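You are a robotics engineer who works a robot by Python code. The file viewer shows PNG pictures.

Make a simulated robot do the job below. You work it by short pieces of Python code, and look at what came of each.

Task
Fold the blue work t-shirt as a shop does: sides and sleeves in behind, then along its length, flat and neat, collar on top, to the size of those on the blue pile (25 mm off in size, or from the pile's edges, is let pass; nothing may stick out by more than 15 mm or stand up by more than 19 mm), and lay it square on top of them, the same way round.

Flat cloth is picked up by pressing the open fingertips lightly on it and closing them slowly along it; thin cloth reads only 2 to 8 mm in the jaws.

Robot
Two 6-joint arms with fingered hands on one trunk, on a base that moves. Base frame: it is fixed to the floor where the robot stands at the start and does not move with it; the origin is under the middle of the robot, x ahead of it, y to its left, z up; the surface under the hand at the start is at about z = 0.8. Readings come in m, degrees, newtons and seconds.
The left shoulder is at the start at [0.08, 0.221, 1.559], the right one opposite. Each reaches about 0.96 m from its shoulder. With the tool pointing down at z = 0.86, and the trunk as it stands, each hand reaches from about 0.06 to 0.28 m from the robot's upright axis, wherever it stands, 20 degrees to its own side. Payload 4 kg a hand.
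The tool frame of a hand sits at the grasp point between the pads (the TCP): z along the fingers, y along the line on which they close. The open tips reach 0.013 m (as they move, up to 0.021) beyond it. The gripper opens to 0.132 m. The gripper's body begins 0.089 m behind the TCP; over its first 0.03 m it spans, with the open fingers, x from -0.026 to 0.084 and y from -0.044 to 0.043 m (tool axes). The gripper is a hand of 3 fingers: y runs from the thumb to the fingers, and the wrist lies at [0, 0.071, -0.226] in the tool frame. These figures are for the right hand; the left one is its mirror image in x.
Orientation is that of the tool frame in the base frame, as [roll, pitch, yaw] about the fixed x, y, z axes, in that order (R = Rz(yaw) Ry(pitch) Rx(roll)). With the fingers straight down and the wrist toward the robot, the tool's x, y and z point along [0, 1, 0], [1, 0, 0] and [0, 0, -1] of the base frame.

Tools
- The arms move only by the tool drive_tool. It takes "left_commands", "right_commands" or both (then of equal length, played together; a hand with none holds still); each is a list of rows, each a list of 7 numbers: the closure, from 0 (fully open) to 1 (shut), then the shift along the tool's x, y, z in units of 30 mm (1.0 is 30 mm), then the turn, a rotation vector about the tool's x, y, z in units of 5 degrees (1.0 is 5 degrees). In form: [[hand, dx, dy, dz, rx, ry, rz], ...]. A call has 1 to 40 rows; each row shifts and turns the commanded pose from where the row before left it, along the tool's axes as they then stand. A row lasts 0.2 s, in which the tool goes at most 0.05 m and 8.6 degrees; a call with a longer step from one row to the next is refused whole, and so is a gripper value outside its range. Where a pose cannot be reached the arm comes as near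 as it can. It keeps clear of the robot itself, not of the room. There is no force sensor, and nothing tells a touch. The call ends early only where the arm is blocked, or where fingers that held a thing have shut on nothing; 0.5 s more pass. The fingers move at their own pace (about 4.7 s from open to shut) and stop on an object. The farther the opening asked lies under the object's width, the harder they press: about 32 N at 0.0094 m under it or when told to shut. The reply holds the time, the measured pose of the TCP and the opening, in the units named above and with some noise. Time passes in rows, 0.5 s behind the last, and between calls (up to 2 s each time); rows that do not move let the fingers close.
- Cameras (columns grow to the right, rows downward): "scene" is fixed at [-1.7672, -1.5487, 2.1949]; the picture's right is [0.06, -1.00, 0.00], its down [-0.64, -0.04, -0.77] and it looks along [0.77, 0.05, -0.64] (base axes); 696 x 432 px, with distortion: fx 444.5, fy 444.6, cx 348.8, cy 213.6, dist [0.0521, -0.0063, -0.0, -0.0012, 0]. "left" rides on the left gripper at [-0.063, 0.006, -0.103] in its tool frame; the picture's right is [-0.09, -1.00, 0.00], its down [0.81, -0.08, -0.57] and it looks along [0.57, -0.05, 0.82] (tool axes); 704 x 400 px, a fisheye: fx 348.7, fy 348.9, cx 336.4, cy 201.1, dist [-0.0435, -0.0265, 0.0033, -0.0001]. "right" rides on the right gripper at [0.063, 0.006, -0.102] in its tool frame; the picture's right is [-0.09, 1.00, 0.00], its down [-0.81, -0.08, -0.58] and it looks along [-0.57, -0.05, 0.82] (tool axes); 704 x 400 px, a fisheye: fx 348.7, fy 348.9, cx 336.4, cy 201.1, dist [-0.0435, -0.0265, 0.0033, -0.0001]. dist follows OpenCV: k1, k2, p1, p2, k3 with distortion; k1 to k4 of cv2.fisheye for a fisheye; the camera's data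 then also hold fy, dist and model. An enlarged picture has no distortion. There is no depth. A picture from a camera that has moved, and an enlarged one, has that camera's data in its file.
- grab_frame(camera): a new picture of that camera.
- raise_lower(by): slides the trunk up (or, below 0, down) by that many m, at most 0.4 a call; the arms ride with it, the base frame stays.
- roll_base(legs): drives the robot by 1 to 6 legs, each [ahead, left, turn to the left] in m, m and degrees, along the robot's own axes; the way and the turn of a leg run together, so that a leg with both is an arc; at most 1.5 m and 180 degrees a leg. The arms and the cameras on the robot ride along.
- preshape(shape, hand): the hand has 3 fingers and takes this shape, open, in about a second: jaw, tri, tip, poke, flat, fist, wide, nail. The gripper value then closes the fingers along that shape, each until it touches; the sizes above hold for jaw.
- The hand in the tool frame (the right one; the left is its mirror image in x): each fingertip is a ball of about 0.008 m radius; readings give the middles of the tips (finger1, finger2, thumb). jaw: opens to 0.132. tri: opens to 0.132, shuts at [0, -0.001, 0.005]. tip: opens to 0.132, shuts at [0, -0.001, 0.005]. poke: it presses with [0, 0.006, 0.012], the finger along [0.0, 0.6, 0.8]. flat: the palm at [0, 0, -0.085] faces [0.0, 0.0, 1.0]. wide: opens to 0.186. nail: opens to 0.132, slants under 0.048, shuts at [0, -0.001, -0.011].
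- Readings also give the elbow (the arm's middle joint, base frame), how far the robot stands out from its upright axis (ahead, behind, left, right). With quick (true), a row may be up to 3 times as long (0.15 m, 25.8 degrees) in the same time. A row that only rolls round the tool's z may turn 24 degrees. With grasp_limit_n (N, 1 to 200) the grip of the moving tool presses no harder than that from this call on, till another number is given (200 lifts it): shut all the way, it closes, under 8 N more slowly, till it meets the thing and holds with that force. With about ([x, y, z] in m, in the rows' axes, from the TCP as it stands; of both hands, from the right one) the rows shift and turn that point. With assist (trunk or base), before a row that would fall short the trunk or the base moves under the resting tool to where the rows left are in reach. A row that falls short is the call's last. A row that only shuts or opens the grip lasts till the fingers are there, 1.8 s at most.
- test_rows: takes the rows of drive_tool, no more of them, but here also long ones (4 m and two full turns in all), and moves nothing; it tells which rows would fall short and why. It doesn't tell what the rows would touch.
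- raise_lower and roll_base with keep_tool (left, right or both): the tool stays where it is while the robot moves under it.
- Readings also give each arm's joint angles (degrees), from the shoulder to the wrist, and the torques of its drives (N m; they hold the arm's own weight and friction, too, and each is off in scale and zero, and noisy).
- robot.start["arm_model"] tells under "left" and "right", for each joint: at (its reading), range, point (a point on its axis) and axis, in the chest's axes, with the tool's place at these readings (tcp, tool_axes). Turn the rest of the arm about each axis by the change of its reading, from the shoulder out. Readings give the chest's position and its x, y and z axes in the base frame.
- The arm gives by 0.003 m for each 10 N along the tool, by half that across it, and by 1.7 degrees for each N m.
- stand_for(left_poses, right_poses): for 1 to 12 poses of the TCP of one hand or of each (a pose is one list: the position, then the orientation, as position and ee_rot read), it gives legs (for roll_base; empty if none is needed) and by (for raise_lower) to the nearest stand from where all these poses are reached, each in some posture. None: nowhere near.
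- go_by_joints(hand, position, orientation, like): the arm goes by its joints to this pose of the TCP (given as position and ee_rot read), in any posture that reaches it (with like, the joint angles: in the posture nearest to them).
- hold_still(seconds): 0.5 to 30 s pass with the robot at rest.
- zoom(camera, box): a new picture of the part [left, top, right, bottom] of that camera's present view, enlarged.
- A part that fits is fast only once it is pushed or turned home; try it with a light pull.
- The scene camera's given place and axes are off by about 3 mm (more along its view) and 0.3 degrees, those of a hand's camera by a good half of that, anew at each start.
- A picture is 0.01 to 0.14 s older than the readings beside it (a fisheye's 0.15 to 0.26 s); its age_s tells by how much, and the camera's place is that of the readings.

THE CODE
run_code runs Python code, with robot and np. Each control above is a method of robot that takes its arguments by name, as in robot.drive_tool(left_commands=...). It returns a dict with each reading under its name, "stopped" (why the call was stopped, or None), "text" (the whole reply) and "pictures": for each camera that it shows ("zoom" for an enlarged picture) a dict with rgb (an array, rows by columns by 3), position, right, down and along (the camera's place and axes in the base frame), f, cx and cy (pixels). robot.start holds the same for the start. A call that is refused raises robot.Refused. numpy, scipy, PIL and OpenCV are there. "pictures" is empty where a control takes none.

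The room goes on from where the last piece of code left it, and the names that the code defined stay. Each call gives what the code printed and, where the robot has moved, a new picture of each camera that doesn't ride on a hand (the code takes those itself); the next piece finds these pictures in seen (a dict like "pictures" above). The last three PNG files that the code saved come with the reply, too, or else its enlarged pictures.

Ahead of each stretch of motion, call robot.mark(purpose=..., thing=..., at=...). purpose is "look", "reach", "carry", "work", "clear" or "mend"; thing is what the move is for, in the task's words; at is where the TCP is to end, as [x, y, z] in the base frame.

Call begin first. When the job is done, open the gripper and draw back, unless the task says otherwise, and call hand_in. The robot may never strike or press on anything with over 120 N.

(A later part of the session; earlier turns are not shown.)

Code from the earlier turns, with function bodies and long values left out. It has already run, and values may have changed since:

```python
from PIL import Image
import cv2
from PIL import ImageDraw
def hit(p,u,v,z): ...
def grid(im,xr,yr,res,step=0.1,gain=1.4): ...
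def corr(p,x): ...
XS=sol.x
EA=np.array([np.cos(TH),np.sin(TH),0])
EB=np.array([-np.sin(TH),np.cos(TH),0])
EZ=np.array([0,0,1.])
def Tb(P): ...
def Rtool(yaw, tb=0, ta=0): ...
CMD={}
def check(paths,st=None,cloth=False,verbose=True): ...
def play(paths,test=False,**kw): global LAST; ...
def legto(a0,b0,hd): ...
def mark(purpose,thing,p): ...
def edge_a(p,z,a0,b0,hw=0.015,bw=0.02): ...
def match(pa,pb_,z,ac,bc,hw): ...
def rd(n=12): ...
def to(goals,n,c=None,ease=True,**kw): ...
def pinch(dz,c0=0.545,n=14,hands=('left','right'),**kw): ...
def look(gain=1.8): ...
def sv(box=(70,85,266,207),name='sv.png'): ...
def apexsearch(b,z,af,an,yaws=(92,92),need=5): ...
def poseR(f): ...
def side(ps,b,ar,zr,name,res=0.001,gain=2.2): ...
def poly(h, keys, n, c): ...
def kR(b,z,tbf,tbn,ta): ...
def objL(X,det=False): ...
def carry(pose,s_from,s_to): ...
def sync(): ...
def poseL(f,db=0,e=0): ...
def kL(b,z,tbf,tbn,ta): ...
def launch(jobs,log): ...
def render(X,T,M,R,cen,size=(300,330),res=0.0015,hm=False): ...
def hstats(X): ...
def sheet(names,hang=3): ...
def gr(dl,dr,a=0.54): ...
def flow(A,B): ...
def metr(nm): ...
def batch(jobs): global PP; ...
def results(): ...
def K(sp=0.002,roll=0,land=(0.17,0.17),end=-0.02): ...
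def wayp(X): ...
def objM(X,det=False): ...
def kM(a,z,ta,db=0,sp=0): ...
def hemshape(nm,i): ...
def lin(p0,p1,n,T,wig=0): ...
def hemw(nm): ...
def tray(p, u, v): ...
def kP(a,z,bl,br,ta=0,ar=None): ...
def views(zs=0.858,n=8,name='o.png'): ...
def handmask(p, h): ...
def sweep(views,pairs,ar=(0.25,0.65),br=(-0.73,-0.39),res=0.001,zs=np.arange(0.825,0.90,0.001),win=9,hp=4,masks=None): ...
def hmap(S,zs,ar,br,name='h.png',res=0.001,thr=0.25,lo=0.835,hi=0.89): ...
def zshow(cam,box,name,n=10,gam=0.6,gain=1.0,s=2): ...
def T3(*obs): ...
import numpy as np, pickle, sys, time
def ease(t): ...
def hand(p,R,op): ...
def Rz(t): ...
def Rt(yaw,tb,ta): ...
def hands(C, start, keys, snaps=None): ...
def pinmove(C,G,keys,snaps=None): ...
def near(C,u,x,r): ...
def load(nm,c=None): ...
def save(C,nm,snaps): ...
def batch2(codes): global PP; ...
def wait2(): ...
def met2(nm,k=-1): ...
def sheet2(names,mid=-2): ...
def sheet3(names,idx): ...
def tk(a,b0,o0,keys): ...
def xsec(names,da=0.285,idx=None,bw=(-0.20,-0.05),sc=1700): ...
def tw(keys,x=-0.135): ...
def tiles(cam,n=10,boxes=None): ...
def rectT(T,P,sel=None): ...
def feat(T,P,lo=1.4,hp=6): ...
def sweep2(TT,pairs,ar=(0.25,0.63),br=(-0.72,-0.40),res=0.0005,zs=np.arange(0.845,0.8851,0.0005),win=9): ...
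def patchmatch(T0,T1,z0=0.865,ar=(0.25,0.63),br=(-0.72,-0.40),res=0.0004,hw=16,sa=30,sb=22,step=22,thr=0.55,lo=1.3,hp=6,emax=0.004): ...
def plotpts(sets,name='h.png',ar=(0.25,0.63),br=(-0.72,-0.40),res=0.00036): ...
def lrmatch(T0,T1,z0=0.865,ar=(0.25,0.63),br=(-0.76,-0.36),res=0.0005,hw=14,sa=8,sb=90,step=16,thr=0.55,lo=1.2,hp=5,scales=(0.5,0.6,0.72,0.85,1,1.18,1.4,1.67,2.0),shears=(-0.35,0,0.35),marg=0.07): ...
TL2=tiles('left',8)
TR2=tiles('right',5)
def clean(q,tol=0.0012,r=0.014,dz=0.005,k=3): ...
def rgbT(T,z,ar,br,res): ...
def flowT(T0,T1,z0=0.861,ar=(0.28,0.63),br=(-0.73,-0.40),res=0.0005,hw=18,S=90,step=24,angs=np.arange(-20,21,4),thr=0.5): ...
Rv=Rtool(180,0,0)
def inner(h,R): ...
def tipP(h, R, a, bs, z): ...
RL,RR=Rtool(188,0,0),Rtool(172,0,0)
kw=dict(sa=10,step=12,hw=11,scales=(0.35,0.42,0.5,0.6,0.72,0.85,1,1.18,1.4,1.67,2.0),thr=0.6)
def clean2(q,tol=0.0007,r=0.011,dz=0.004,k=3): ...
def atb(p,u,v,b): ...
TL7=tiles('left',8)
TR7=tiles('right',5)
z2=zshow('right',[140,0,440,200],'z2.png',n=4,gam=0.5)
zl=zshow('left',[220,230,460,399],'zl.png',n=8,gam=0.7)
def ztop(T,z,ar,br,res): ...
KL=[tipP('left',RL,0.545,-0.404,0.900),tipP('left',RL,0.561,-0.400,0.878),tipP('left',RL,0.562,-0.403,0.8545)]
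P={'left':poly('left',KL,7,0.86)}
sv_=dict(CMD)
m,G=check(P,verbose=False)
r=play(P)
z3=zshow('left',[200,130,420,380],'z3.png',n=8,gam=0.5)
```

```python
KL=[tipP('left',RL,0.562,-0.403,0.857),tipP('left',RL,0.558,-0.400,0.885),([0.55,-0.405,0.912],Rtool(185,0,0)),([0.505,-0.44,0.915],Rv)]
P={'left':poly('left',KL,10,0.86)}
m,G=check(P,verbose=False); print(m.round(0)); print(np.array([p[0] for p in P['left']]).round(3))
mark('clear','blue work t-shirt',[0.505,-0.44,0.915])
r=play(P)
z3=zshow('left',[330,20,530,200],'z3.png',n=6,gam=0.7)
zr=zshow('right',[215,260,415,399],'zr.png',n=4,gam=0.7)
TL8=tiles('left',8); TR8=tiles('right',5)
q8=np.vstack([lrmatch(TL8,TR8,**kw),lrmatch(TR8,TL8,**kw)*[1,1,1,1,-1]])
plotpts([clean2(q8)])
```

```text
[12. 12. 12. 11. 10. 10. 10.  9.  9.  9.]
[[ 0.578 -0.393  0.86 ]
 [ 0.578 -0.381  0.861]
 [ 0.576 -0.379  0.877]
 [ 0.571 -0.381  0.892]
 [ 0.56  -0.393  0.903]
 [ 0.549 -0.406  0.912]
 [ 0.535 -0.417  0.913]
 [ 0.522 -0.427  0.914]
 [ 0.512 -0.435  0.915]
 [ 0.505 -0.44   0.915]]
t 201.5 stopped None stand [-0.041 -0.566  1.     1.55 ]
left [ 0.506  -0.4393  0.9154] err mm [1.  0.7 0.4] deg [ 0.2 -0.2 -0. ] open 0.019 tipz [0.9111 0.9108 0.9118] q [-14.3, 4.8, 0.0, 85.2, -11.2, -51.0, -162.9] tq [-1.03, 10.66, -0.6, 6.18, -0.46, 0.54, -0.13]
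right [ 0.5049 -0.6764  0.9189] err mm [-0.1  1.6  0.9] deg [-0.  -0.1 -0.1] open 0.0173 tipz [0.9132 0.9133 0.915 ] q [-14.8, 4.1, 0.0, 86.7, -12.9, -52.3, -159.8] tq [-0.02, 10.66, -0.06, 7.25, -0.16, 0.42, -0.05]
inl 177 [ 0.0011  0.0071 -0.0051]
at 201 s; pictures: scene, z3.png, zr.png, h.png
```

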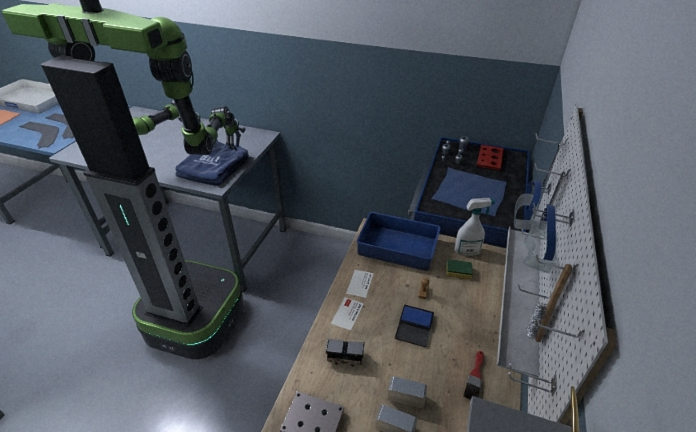

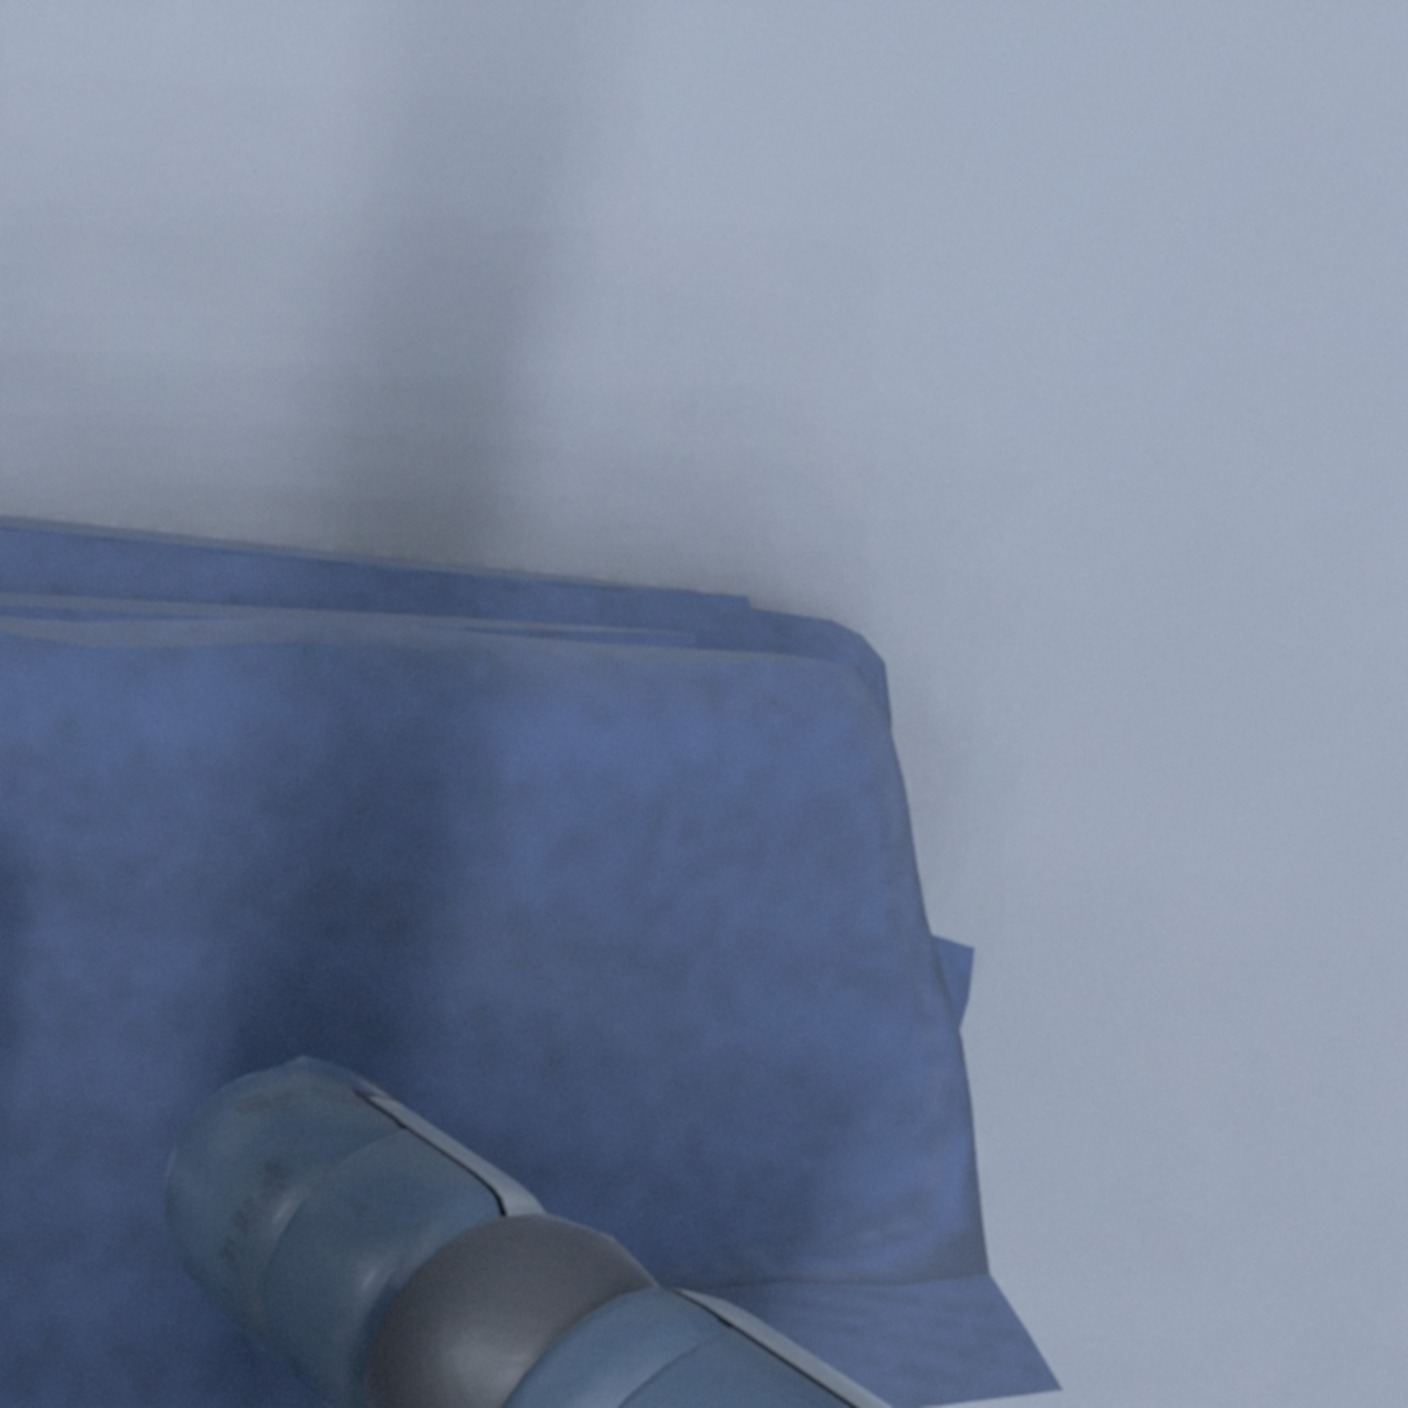

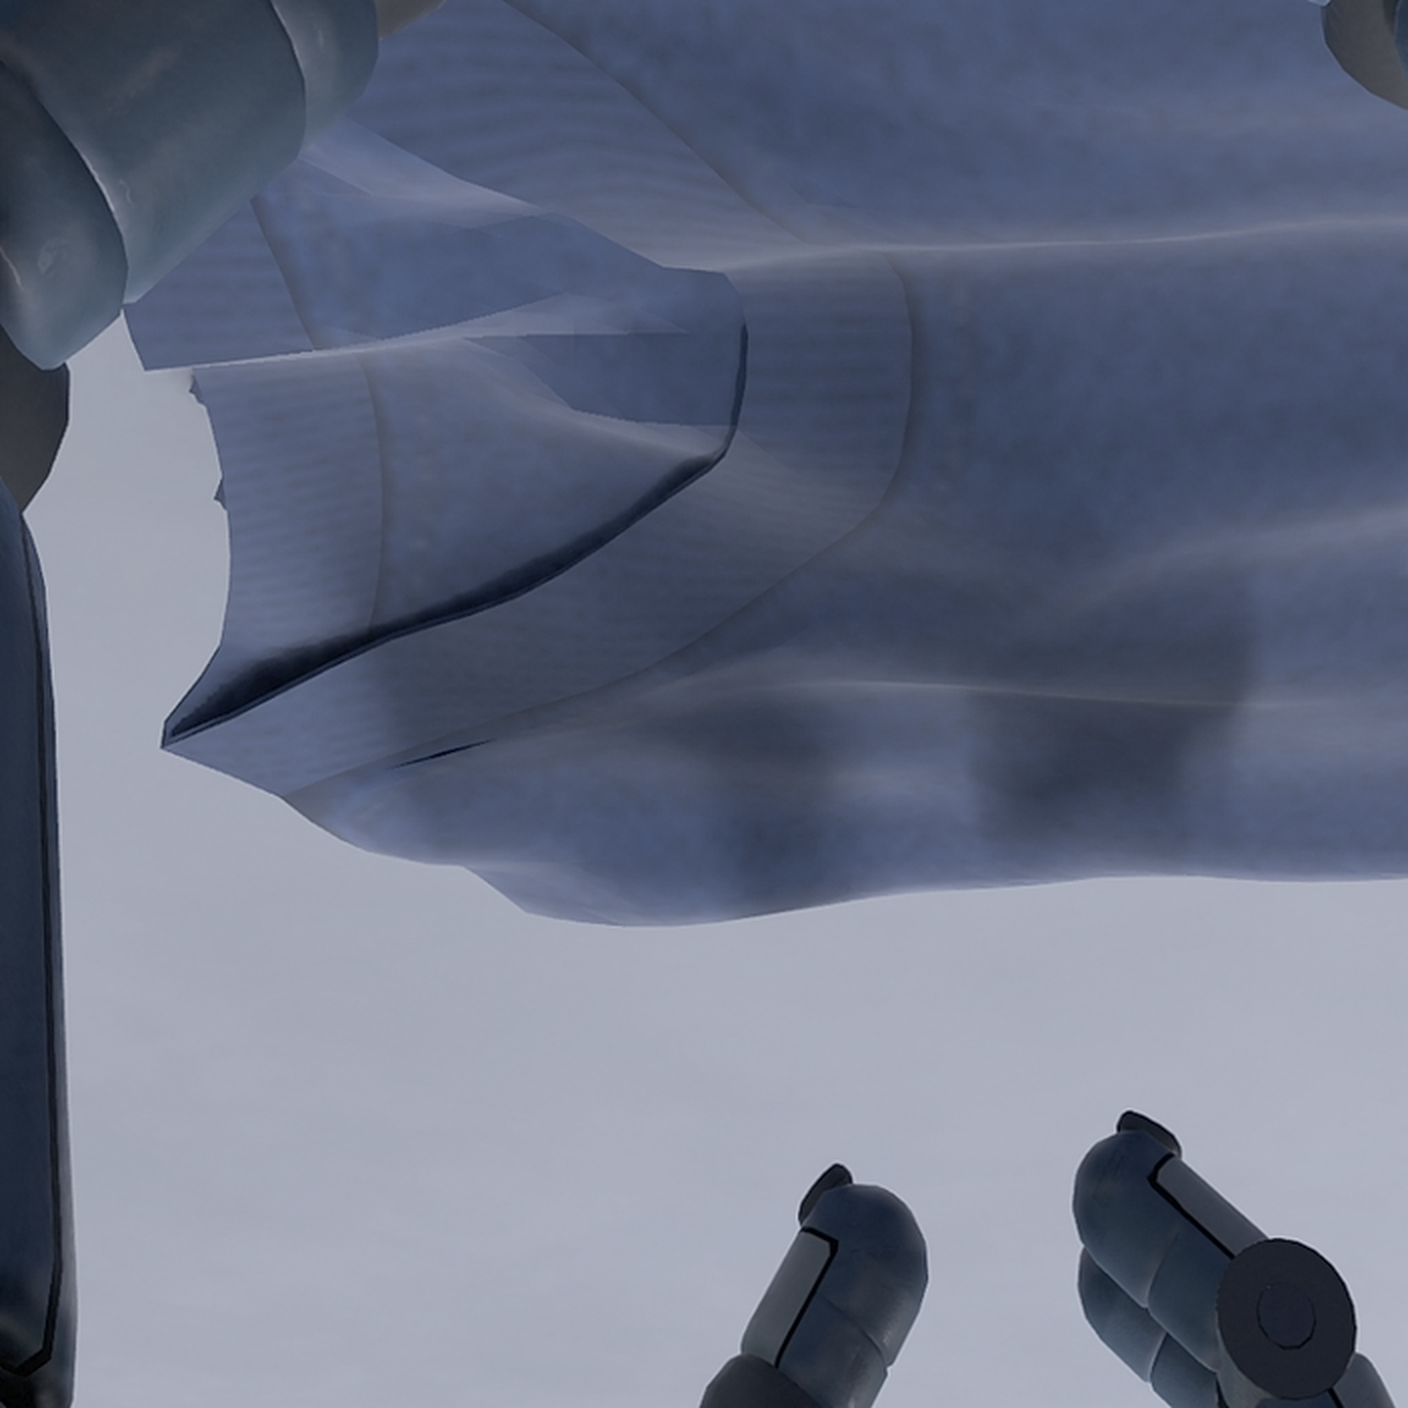

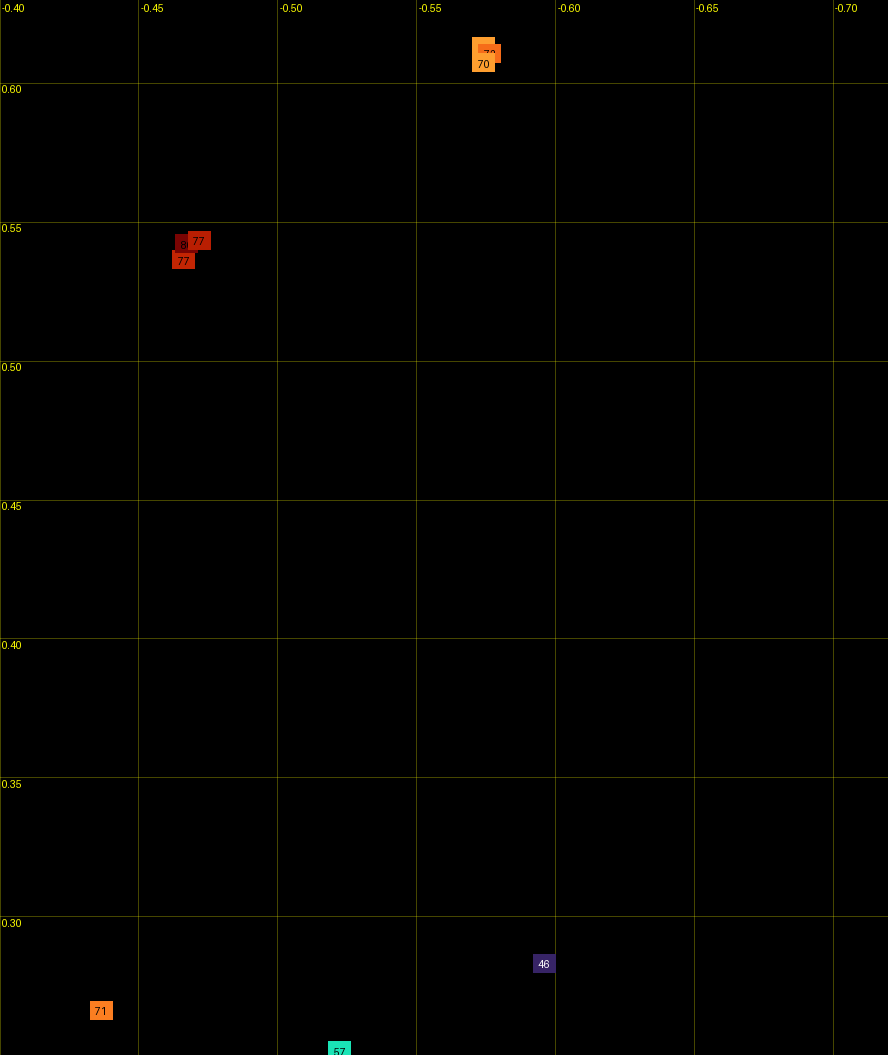

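```python
kw['sa']=20
q8=np.vstack([lrmatch(TL8,TR8,**kw),lrmatch(TR8,TL8,**kw)*[1,1,1,1,-1]])
plotpts([clean2(q8)])
for u,v in ((830,660),(640,645),(400,615),(0,594)):
    print('L',(u,v),[Tb(hit(z3,u/2,v/2,z)).round(4) for z in (0.84,0.848)])
print('pile L',[Tb(hit(z3,749/2,597/2,z)).round(4) for z in (0.805,0.815,0.83)])
for u,v in ((370,850),(460,865),(640,926),(860,682)):
    print('sil',(u,v),[atb(zr,u/2,v/2,b)[[0,2]].round(4) for b in ((-0.425,-0.435,-0.45,-0.46) if v>800 else (-0.48,-0.49,-0.50))])
```

```text
inl 313 [-0.0042 -0.0135  0.0028]
L (830, 660) [array([ 0.5774, -0.4172,  0.84  ]), array([ 0.5739, -0.4154,  0.848 ])]
L (640, 645) [array([ 0.5594, -0.4175,  0.84  ]), array([ 0.5567, -0.4157,  0.848 ])]
L (400, 615) [array([ 0.5367, -0.4169,  0.84  ]), array([ 0.535 , -0.4151,  0.848 ])]
L (0, 594) [array([ 0.5001, -0.4185,  0.84  ]), array([ 0.5   , -0.4166,  0.848 ])]
pile L [array([ 0.5818, -0.4193,  0.805 ]), array([ 0.5779, -0.4174,  0.815 ]), array([ 0.5721, -0.4144,  0.83  ])]
sil (370, 850) [array([0.609 , 0.8477]), array([0.6055, 0.8532]), array([0.6002, 0.8614]), array([0.5967, 0.8669])]
sil (460, 865) [array([0.5938, 0.8508]), array([0.5907, 0.8562]), array([0.5862, 0.8643]), array([0.5832, 0.8697])]
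sil (640, 926) [array([0.5638, 0.8617]), array([0.5617, 0.8668]), array([0.5586, 0.8743]), array([0.5565, 0.8794])]
sil (860, 682) [array([0.5244, 0.8573]), array([0.5234, 0.8636]), array([0.5225, 0.8699])]
at 201 s; pictures: h.png
```

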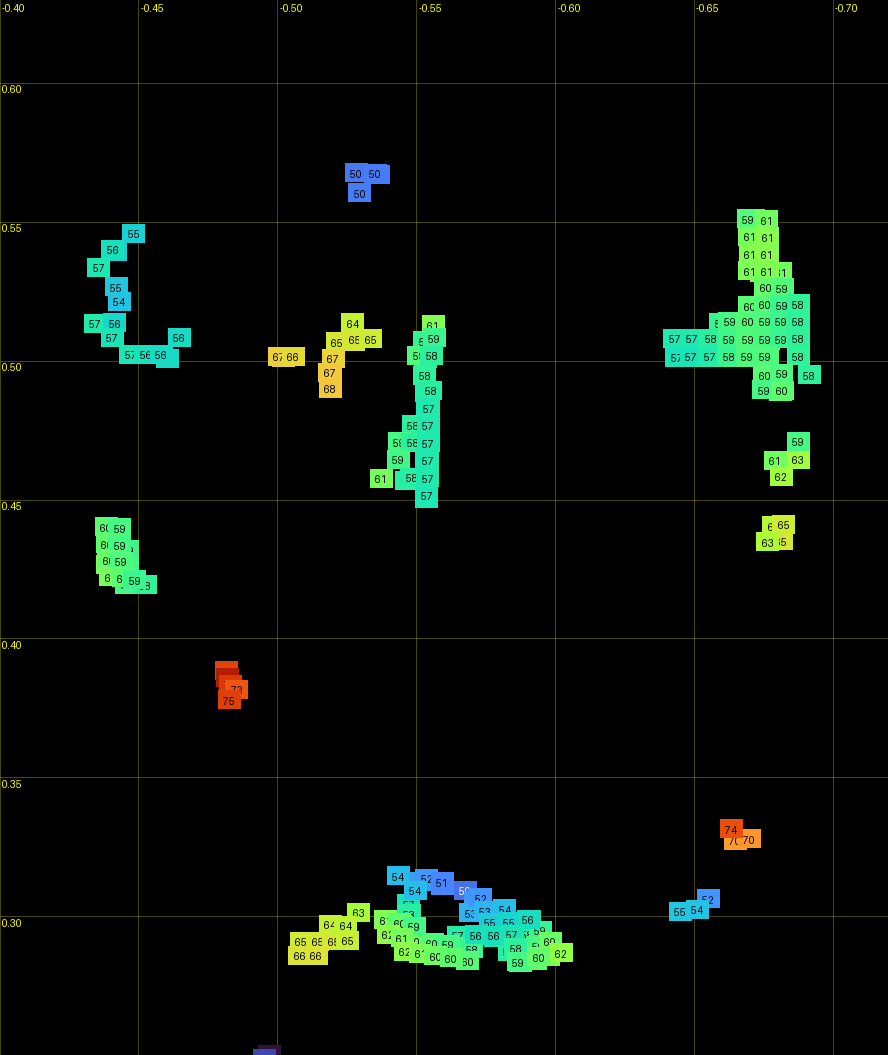

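```python
keys=[kP(0.365,0.918,-0.440,-0.676)]
P={h:poly(h,[k[h] for k in keys],5,0.86) for h in ('left','right')}
mark('reach','blue work t-shirt',[0.365,-0.676,0.918])
r=play(P)
TL9=tiles('left',10); TR9=tiles('right',6)
kw2=dict(kw); kw2['hw']=10; kw2['step']=10; kw2['thr']=0.58; kw2['marg']=0.05
q9=np.vstack([lrmatch(TL9,TR9,ar=(0.25,0.52),**kw2),lrmatch(TR9,TL9,ar=(0.25,0.52),**kw2)*[1,1,1,1,-1]])
plotpts([clean2(q9,tol=0.0006,k=4)])
zl=zshow('left',[220,240,460,399],'zl.png',n=8,gam=0.7)
zr=zshow('right',[215,240,455,399],'zr.png',n=4,gam=0.7)
```

```text
t 203.1 stopped None stand [-0.041 -0.566  1.     1.55 ]
left [ 0.366  -0.4397  0.9185] err mm [1.  0.3 0.5] deg [ 0.1 -0.3 -0. ] open 0.019 tipz [0.9141 0.9139 0.9149] q [-20.9, -15.7, 0.0, 106.2, -16.1, -53.1, -154.9] tq [-0.56, 4.55, -0.78, 6.58, -0.53, 0.52, -0.18]
right [ 0.3657 -0.6748  0.9181] err mm [0.7 1.2 0.1] deg [-0.  -0.2 -0.1] open 0.0173 tipz [0.9123 0.9124 0.9143] q [-22.9, -15.8, 0.0, 106.2, -18.9, -54.3, -149.9] tq [-0.38, 4.0, 0.78, 6.97, -0.32, 0.25, -0.14]
inl 780 [-0.0027 -0.0011 -0.0004]
at 203 s; pictures: scene, h.png, zl.png, zr.png
```

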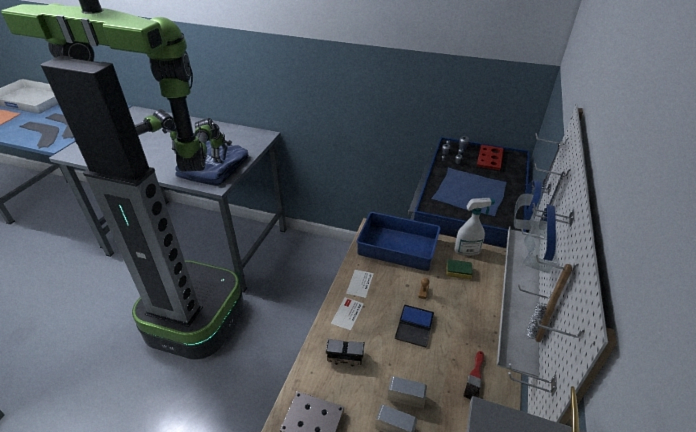

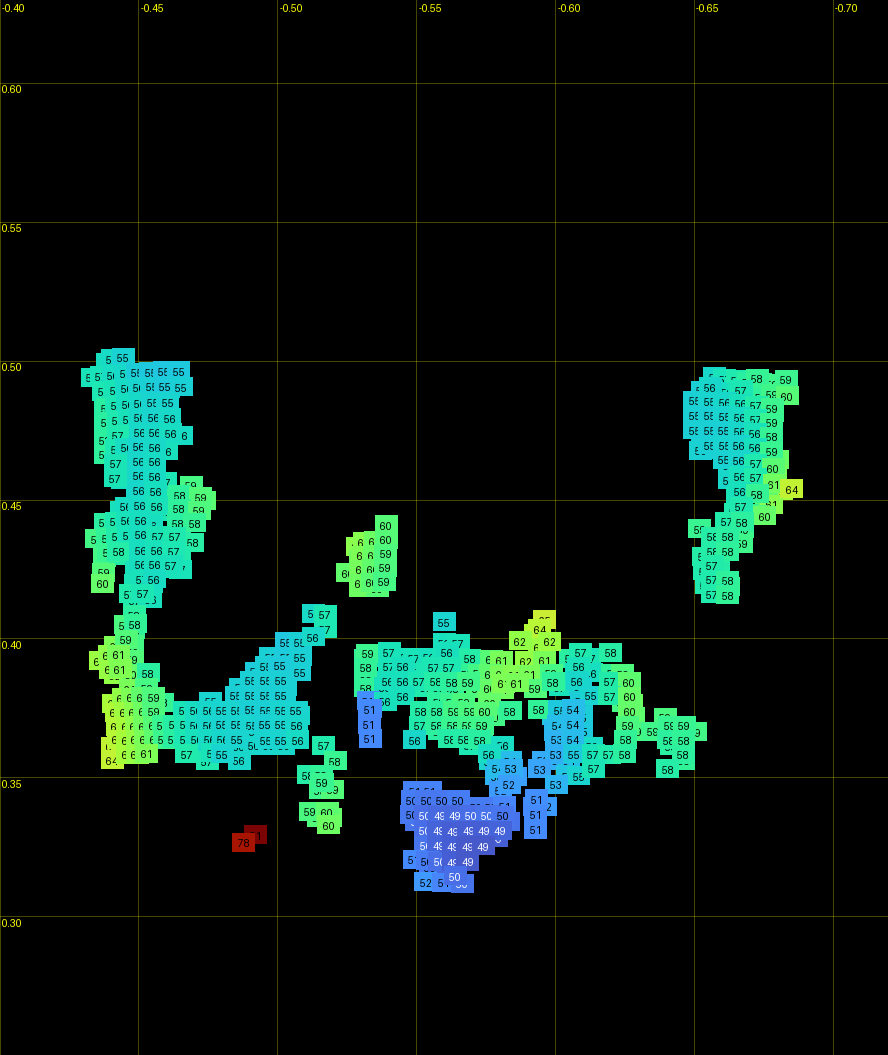

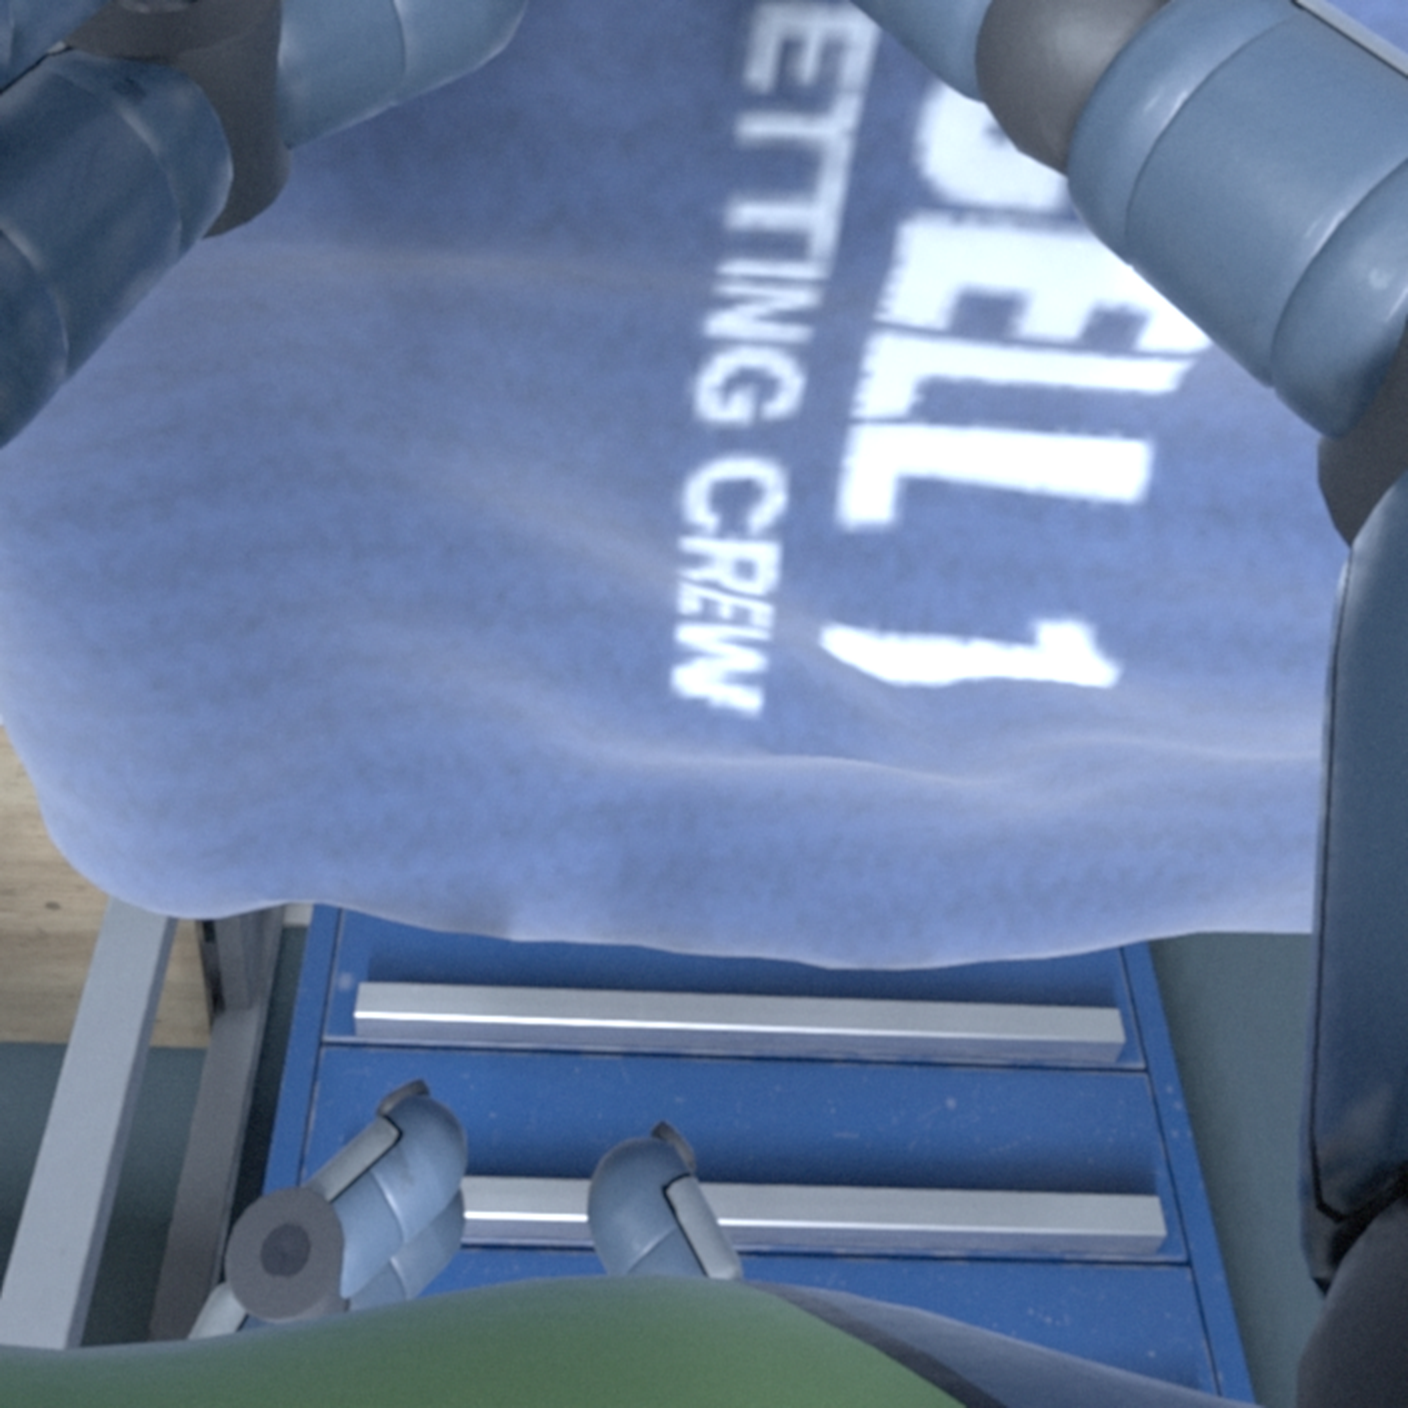

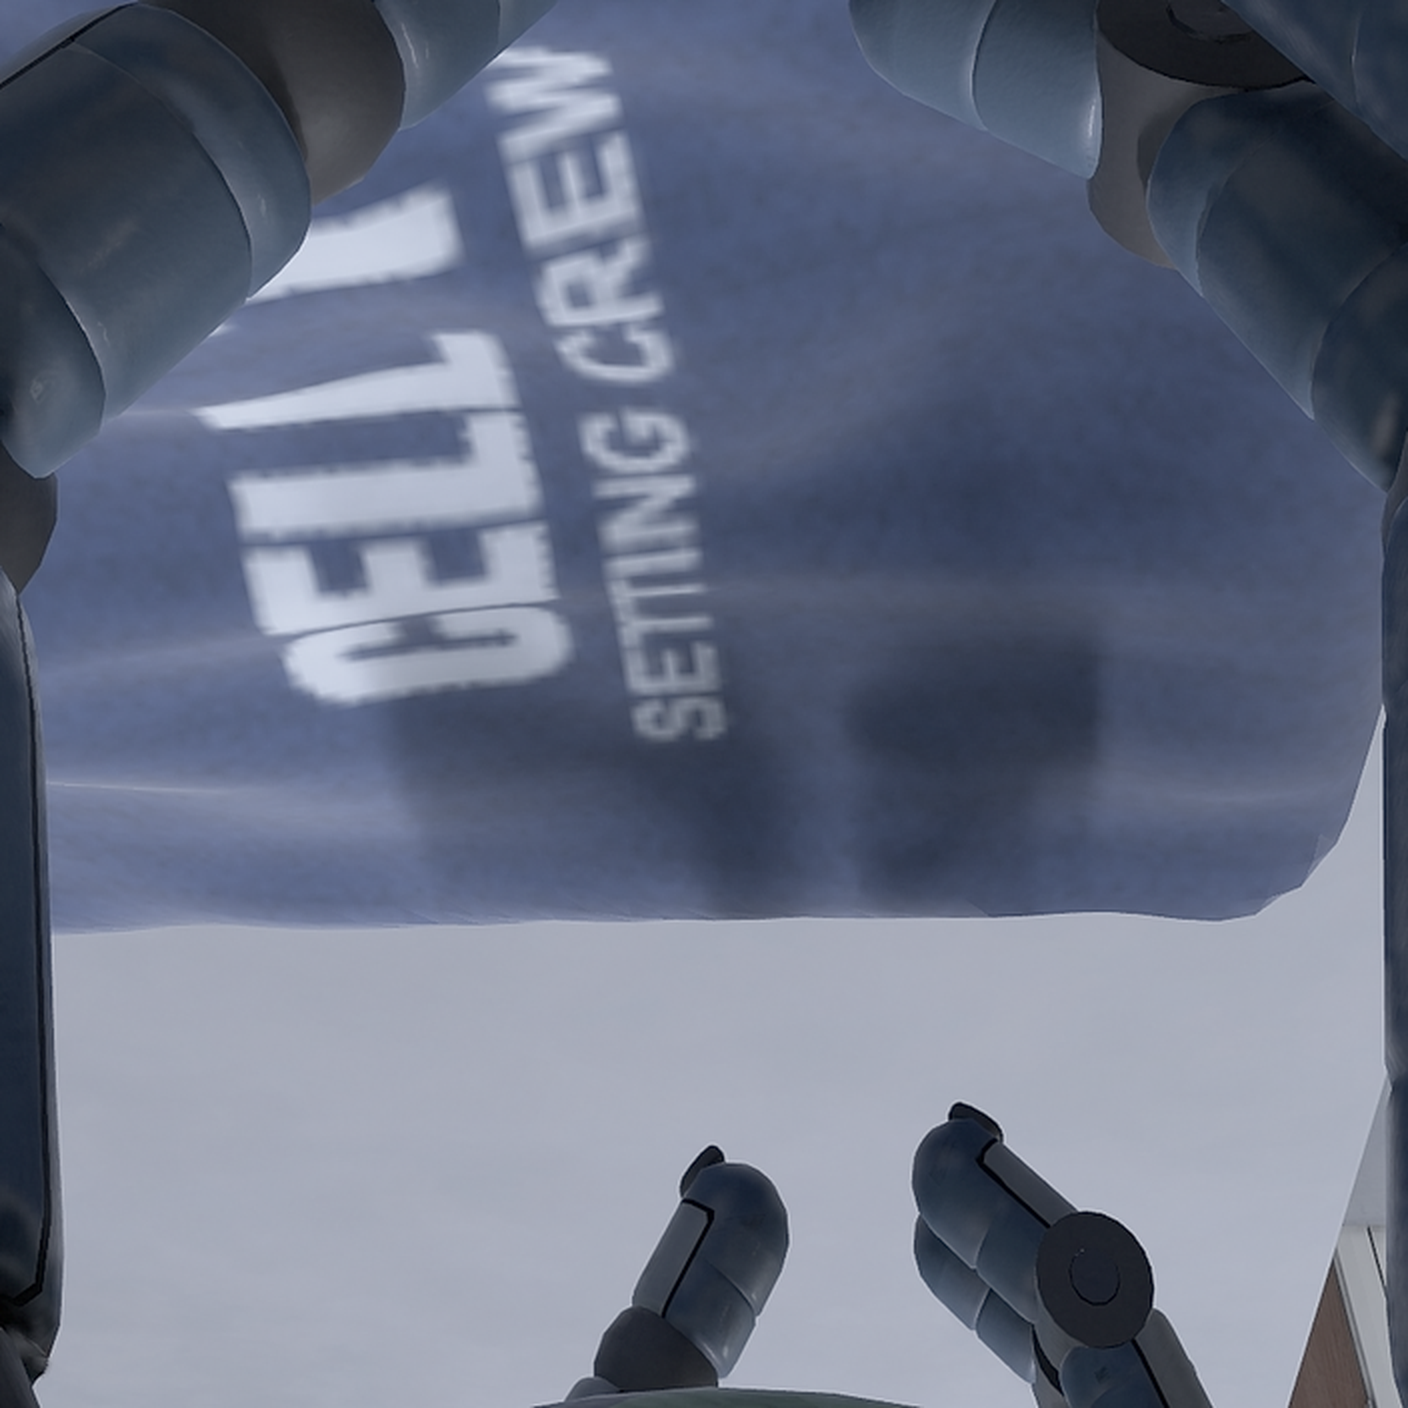

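```python
for u,v in ((60,850),(130,905),(200,919),(310,902),(420,926),(520,940),(680,952),(880,969),(1000,961),(1180,933)):
    print('R sil',(u,v),[atb(zl,u/2,v/2,b)[[0,2]].round(4) for b in (-0.665,-0.672,-0.68,-0.688)])
for u,v in ((1300,886),(1225,920),(1100,912),(900,917),(600,920),(300,927)):
    print('L sil',(u,v),[atb(zr,u/2,v/2,b)[[0,2]].round(4) for b in (-0.425,-0.432,-0.44,-0.448)])
z2=zshow('right',[200,20,480,220],'z2.png',n=6,gam=0.5)
z1=corr(zshow('scene',[205,160,240,186],'z1.png',n=12,gam=0.55),XS)
```

```text
R sil (60, 850) [array([0.2799, 0.8673]), array([0.278 , 0.8636]), array([0.2758, 0.8593]), array([0.2736, 0.855 ])]
R sil (130, 905) [array([0.294 , 0.8761]), array([0.2924, 0.8725]), array([0.2906, 0.8685]), array([0.2888, 0.8644])]
R sil (200, 919) [array([0.3059, 0.8779]), array([0.3047, 0.8744]), array([0.3032, 0.8704]), array([0.3017, 0.8664])]
R sil (310, 902) [array([0.3235, 0.8743]), array([0.3226, 0.8707]), array([0.3216, 0.8666]), array([0.3206, 0.8625])]
R sil (420, 926) [array([0.3423, 0.8775]), array([0.3419, 0.874 ]), array([0.3415, 0.87  ]), array([0.341, 0.866])]
R sil (520, 940) [array([0.3592, 0.8791]), array([0.3592, 0.8756]), array([0.3592, 0.8717]), array([0.3592, 0.8677])]
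R sil (680, 952) [array([0.3861, 0.88  ]), array([0.3868, 0.8765]), array([0.3876, 0.8726]), array([0.3883, 0.8686])]
R sil (880, 969) [array([0.42  , 0.8814]), array([0.4215, 0.878 ]), array([0.4232, 0.8741]), array([0.4249, 0.8702])]
R sil (1000, 961) [array([0.4408, 0.8792]), array([0.4428, 0.8758]), array([0.4451, 0.8718]), array([0.4474, 0.8679])]
R sil (1180, 933) [array([0.4737, 0.8732]), array([0.4765, 0.8696]), array([0.4797, 0.8654]), array([0.4829, 0.8613])]
L sil (1300, 886) [array([0.2817, 0.8592]), array([0.2834, 0.8628]), array([0.2854, 0.8669]), array([0.2874, 0.871 ])]
L sil (1225, 920) [array([0.2965, 0.8647]), array([0.2979, 0.8682]), array([0.2995, 0.8721]), array([0.3011, 0.8761])]
L sil (1100, 912) [array([0.3184, 0.8623]), array([0.3194, 0.8658]), array([0.3204, 0.8698]), array([0.3215, 0.8739])]
L sil (900, 917) [array([0.3548, 0.8616]), array([0.3549, 0.8651]), array([0.355 , 0.8691]), array([0.3551, 0.8732])]
L sil (600, 920) [array([0.4106, 0.8596]), array([0.4094, 0.8632]), array([0.4081, 0.8673]), array([0.4068, 0.8714])]
L sil (300, 927) [array([0.4679, 0.8583]), array([0.4655, 0.862 ]), array([0.4627, 0.8661]), array([0.46  , 0.8702])]
at 203 s; pictures: z2.png, z1.png
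```

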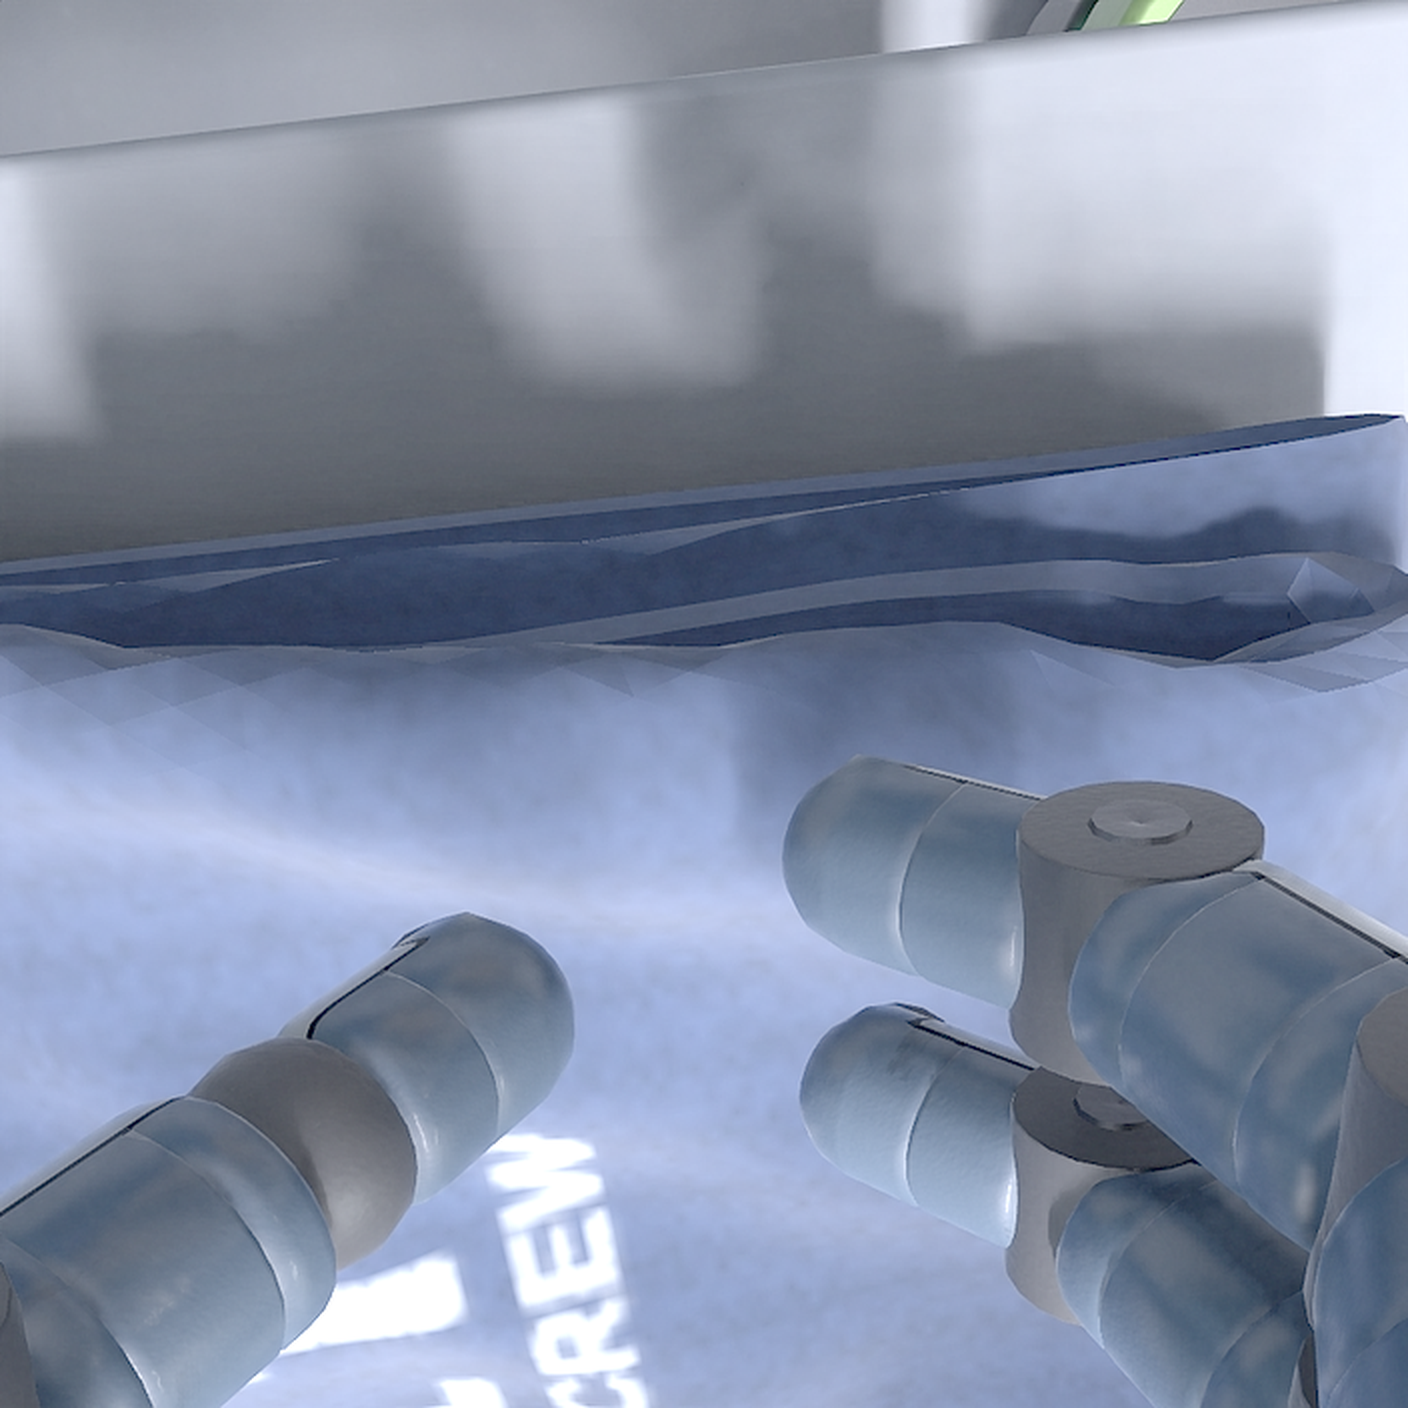

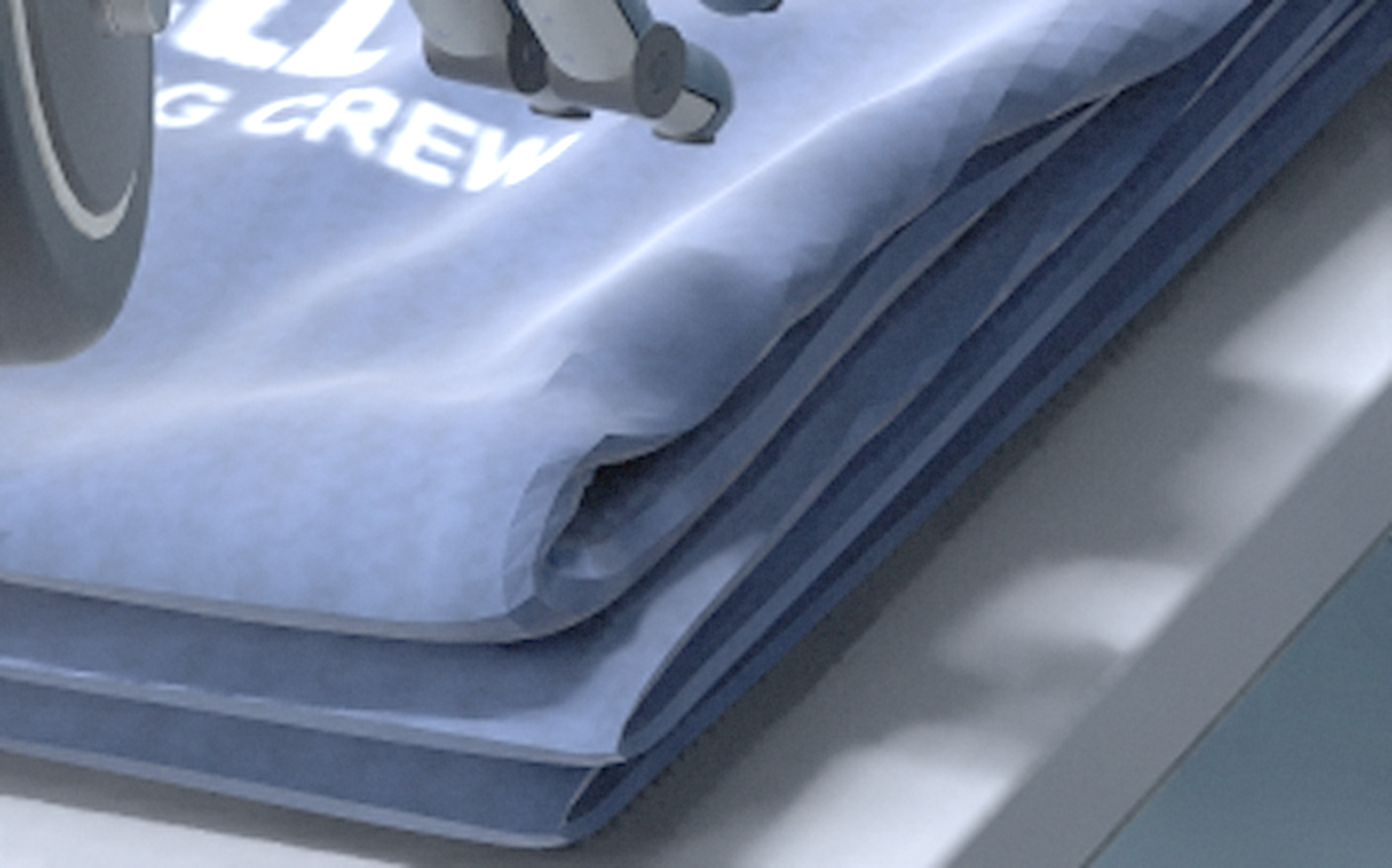

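```python
def gmatch(T0,T1,ar,br,z0=0.865,res=0.0005,hw=10,S=(45,45),step=8,thr=0.6,marg=0.05,lo=1.2,hp=5,sas=(-0.35,0,0.35),sbs=(-0.8,-0.45,-0.2,0,0.2,0.45,0.8)):
    m=0.04; AR=(ar[0]-m,ar[1]+m); BR=(br[0]-m,br[1]+m)
    xs=np.arange(AR[1],AR[0],-res); ys=np.arange(BR[1],BR[0],-res); A,B=np.meshgrid(xs,ys,indexing='ij'); P=A[...,None]*EA+B[...,None]*EB+z0*EZ
    F0=feat(T0,P,lo,hp).astype(np.float32); F1=feat(T1,P,lo,hp).astype(np.float32)
    c0=np.mean([p['position'] for p in T0],0); c1=np.mean([p['position'] for p in T1],0); C0_,C1_=Tb(c0),Tb(c1)
    I,J=np.mgrid[-hw:hw+1,-hw:hw+1].astype(np.float32); out=[]; mm=int(m/res); sa,sb=S
    for i in range(mm,len(xs)-mm,step):
        for j in range(mm,len(ys)-mm,step):
            if F0[i-hw:i+hw+1,j-hw:j+hw+1].std()<0.3: continue
            x=np.array([xs[i],ys[j]]); t0=(x-C0_[:2])/(C0_[2]-z0); t1=(x-C1_[:2])/(C1_[2]-z0)
            s=F1[i-hw-sa:i+hw+sa+1,j-hw-sb:j+hw+sb+1]; R=None
            for a in sas:
                for b in sbs:
                    sl=np.array([a,b]); J0=np.eye(2)+np.outer(t0,sl); J1=np.eye(2)+np.outer(t1,sl)
                    if min(np.linalg.det(J0),np.linalg.det(J1))<0.35: continue
                    M=J0@np.linalg.inv(J1)
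                    t=cv2.remap(F0,(j+M[1,0]*I+M[1,1]*J).astype(np.float32),(i+M[0,0]*I+M[0,1]*J).astype(np.float32),cv2.INTER_LINEAR)
                    Q=cv2.matchTemplate(s,t,cv2.TM_CCOEFF_NORMED); R=Q if R is None else np.maximum(R,Q)
            if R is None: continue
            k=np.unravel_index(R.argmax(),R.shape); c=R[k]
            if c<thr or k[0] in (0,R.shape[0]-1) or k[1] in (0,R.shape[1]-1): continue
            R2=R.copy(); R2[max(0,k[0]-5):k[0]+6,max(0,k[1]-5):k[1]+6]=-1
            if c-R2.max()<marg: continue
            X0=P[i,j]; X1=X0-(k[0]-sa)*res*EA-(k[1]-sb)*res*EB; d0=X0-c0; d1=X1-c1; tt=np.linalg.lstsq(np.c_[d0,-d1],c1-c0,rcond=None)[0]
            Y0=c0+tt[0]*d0; Y1=c1+tt[1]*d1; n=np.cross(d0,d1); n/=np.linalg.norm(n)
            out.append(np.r_[Tb((Y0+Y1)/2),c,(Y0-Y1)@n])
    return np.array(out)
gr_=gmatch(TR9,TR8,(0.27,0.53),(-0.705,-0.62),S=(45,14)); gl_=gmatch(TL9,TL8,(0.27,0.53),(-0.50,-0.41),S=(45,14))
g=np.vstack([clean2(gr_,tol=0.0006,r=0.007,k=3),clean2(gl_,tol=0.0006,r=0.007,k=3)])
def plot2(pts,name,ar,brs,res=0.00017):
    ims=[]
    for br in brs:
        H=int((ar[1]-ar[0])/res); W=int((br[1]-br[0])/res); I=grid(np.zeros((H,W,3),np.uint8),ar,br,res,0.02,1.0); d=ImageDraw.Draw(I)
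        for a,b,z,c,e in pts:
            col=cv2.applyColorMap(np.uint8([[np.clip((z-0.845)/0.035*255,0,255)]]),cv2.COLORMAP_TURBO)[0,0,::-1]
            x=(br[1]-b)/res; y=(ar[1]-a)/res; d.rectangle([x-11,y-9,x+11,y+9],fill=tuple(int(v) for v in col)); d.text((x-6,y-5),'%d'%round((z-0.8)*1000),fill=(0,0,0))
        ims.append(np.array(I))
    Image.fromarray(np.hstack(ims)).save(name)
plot2(g,'h.png',(0.27,0.53),[(-0.51,-0.41),(-0.71,-0.61)])
```

```text
inl 276 [-0.0003 -0.0036  0.0002]
inl 330 [ 0.0024  0.0047 -0.0103]
at 203 s; pictures: h.png
```

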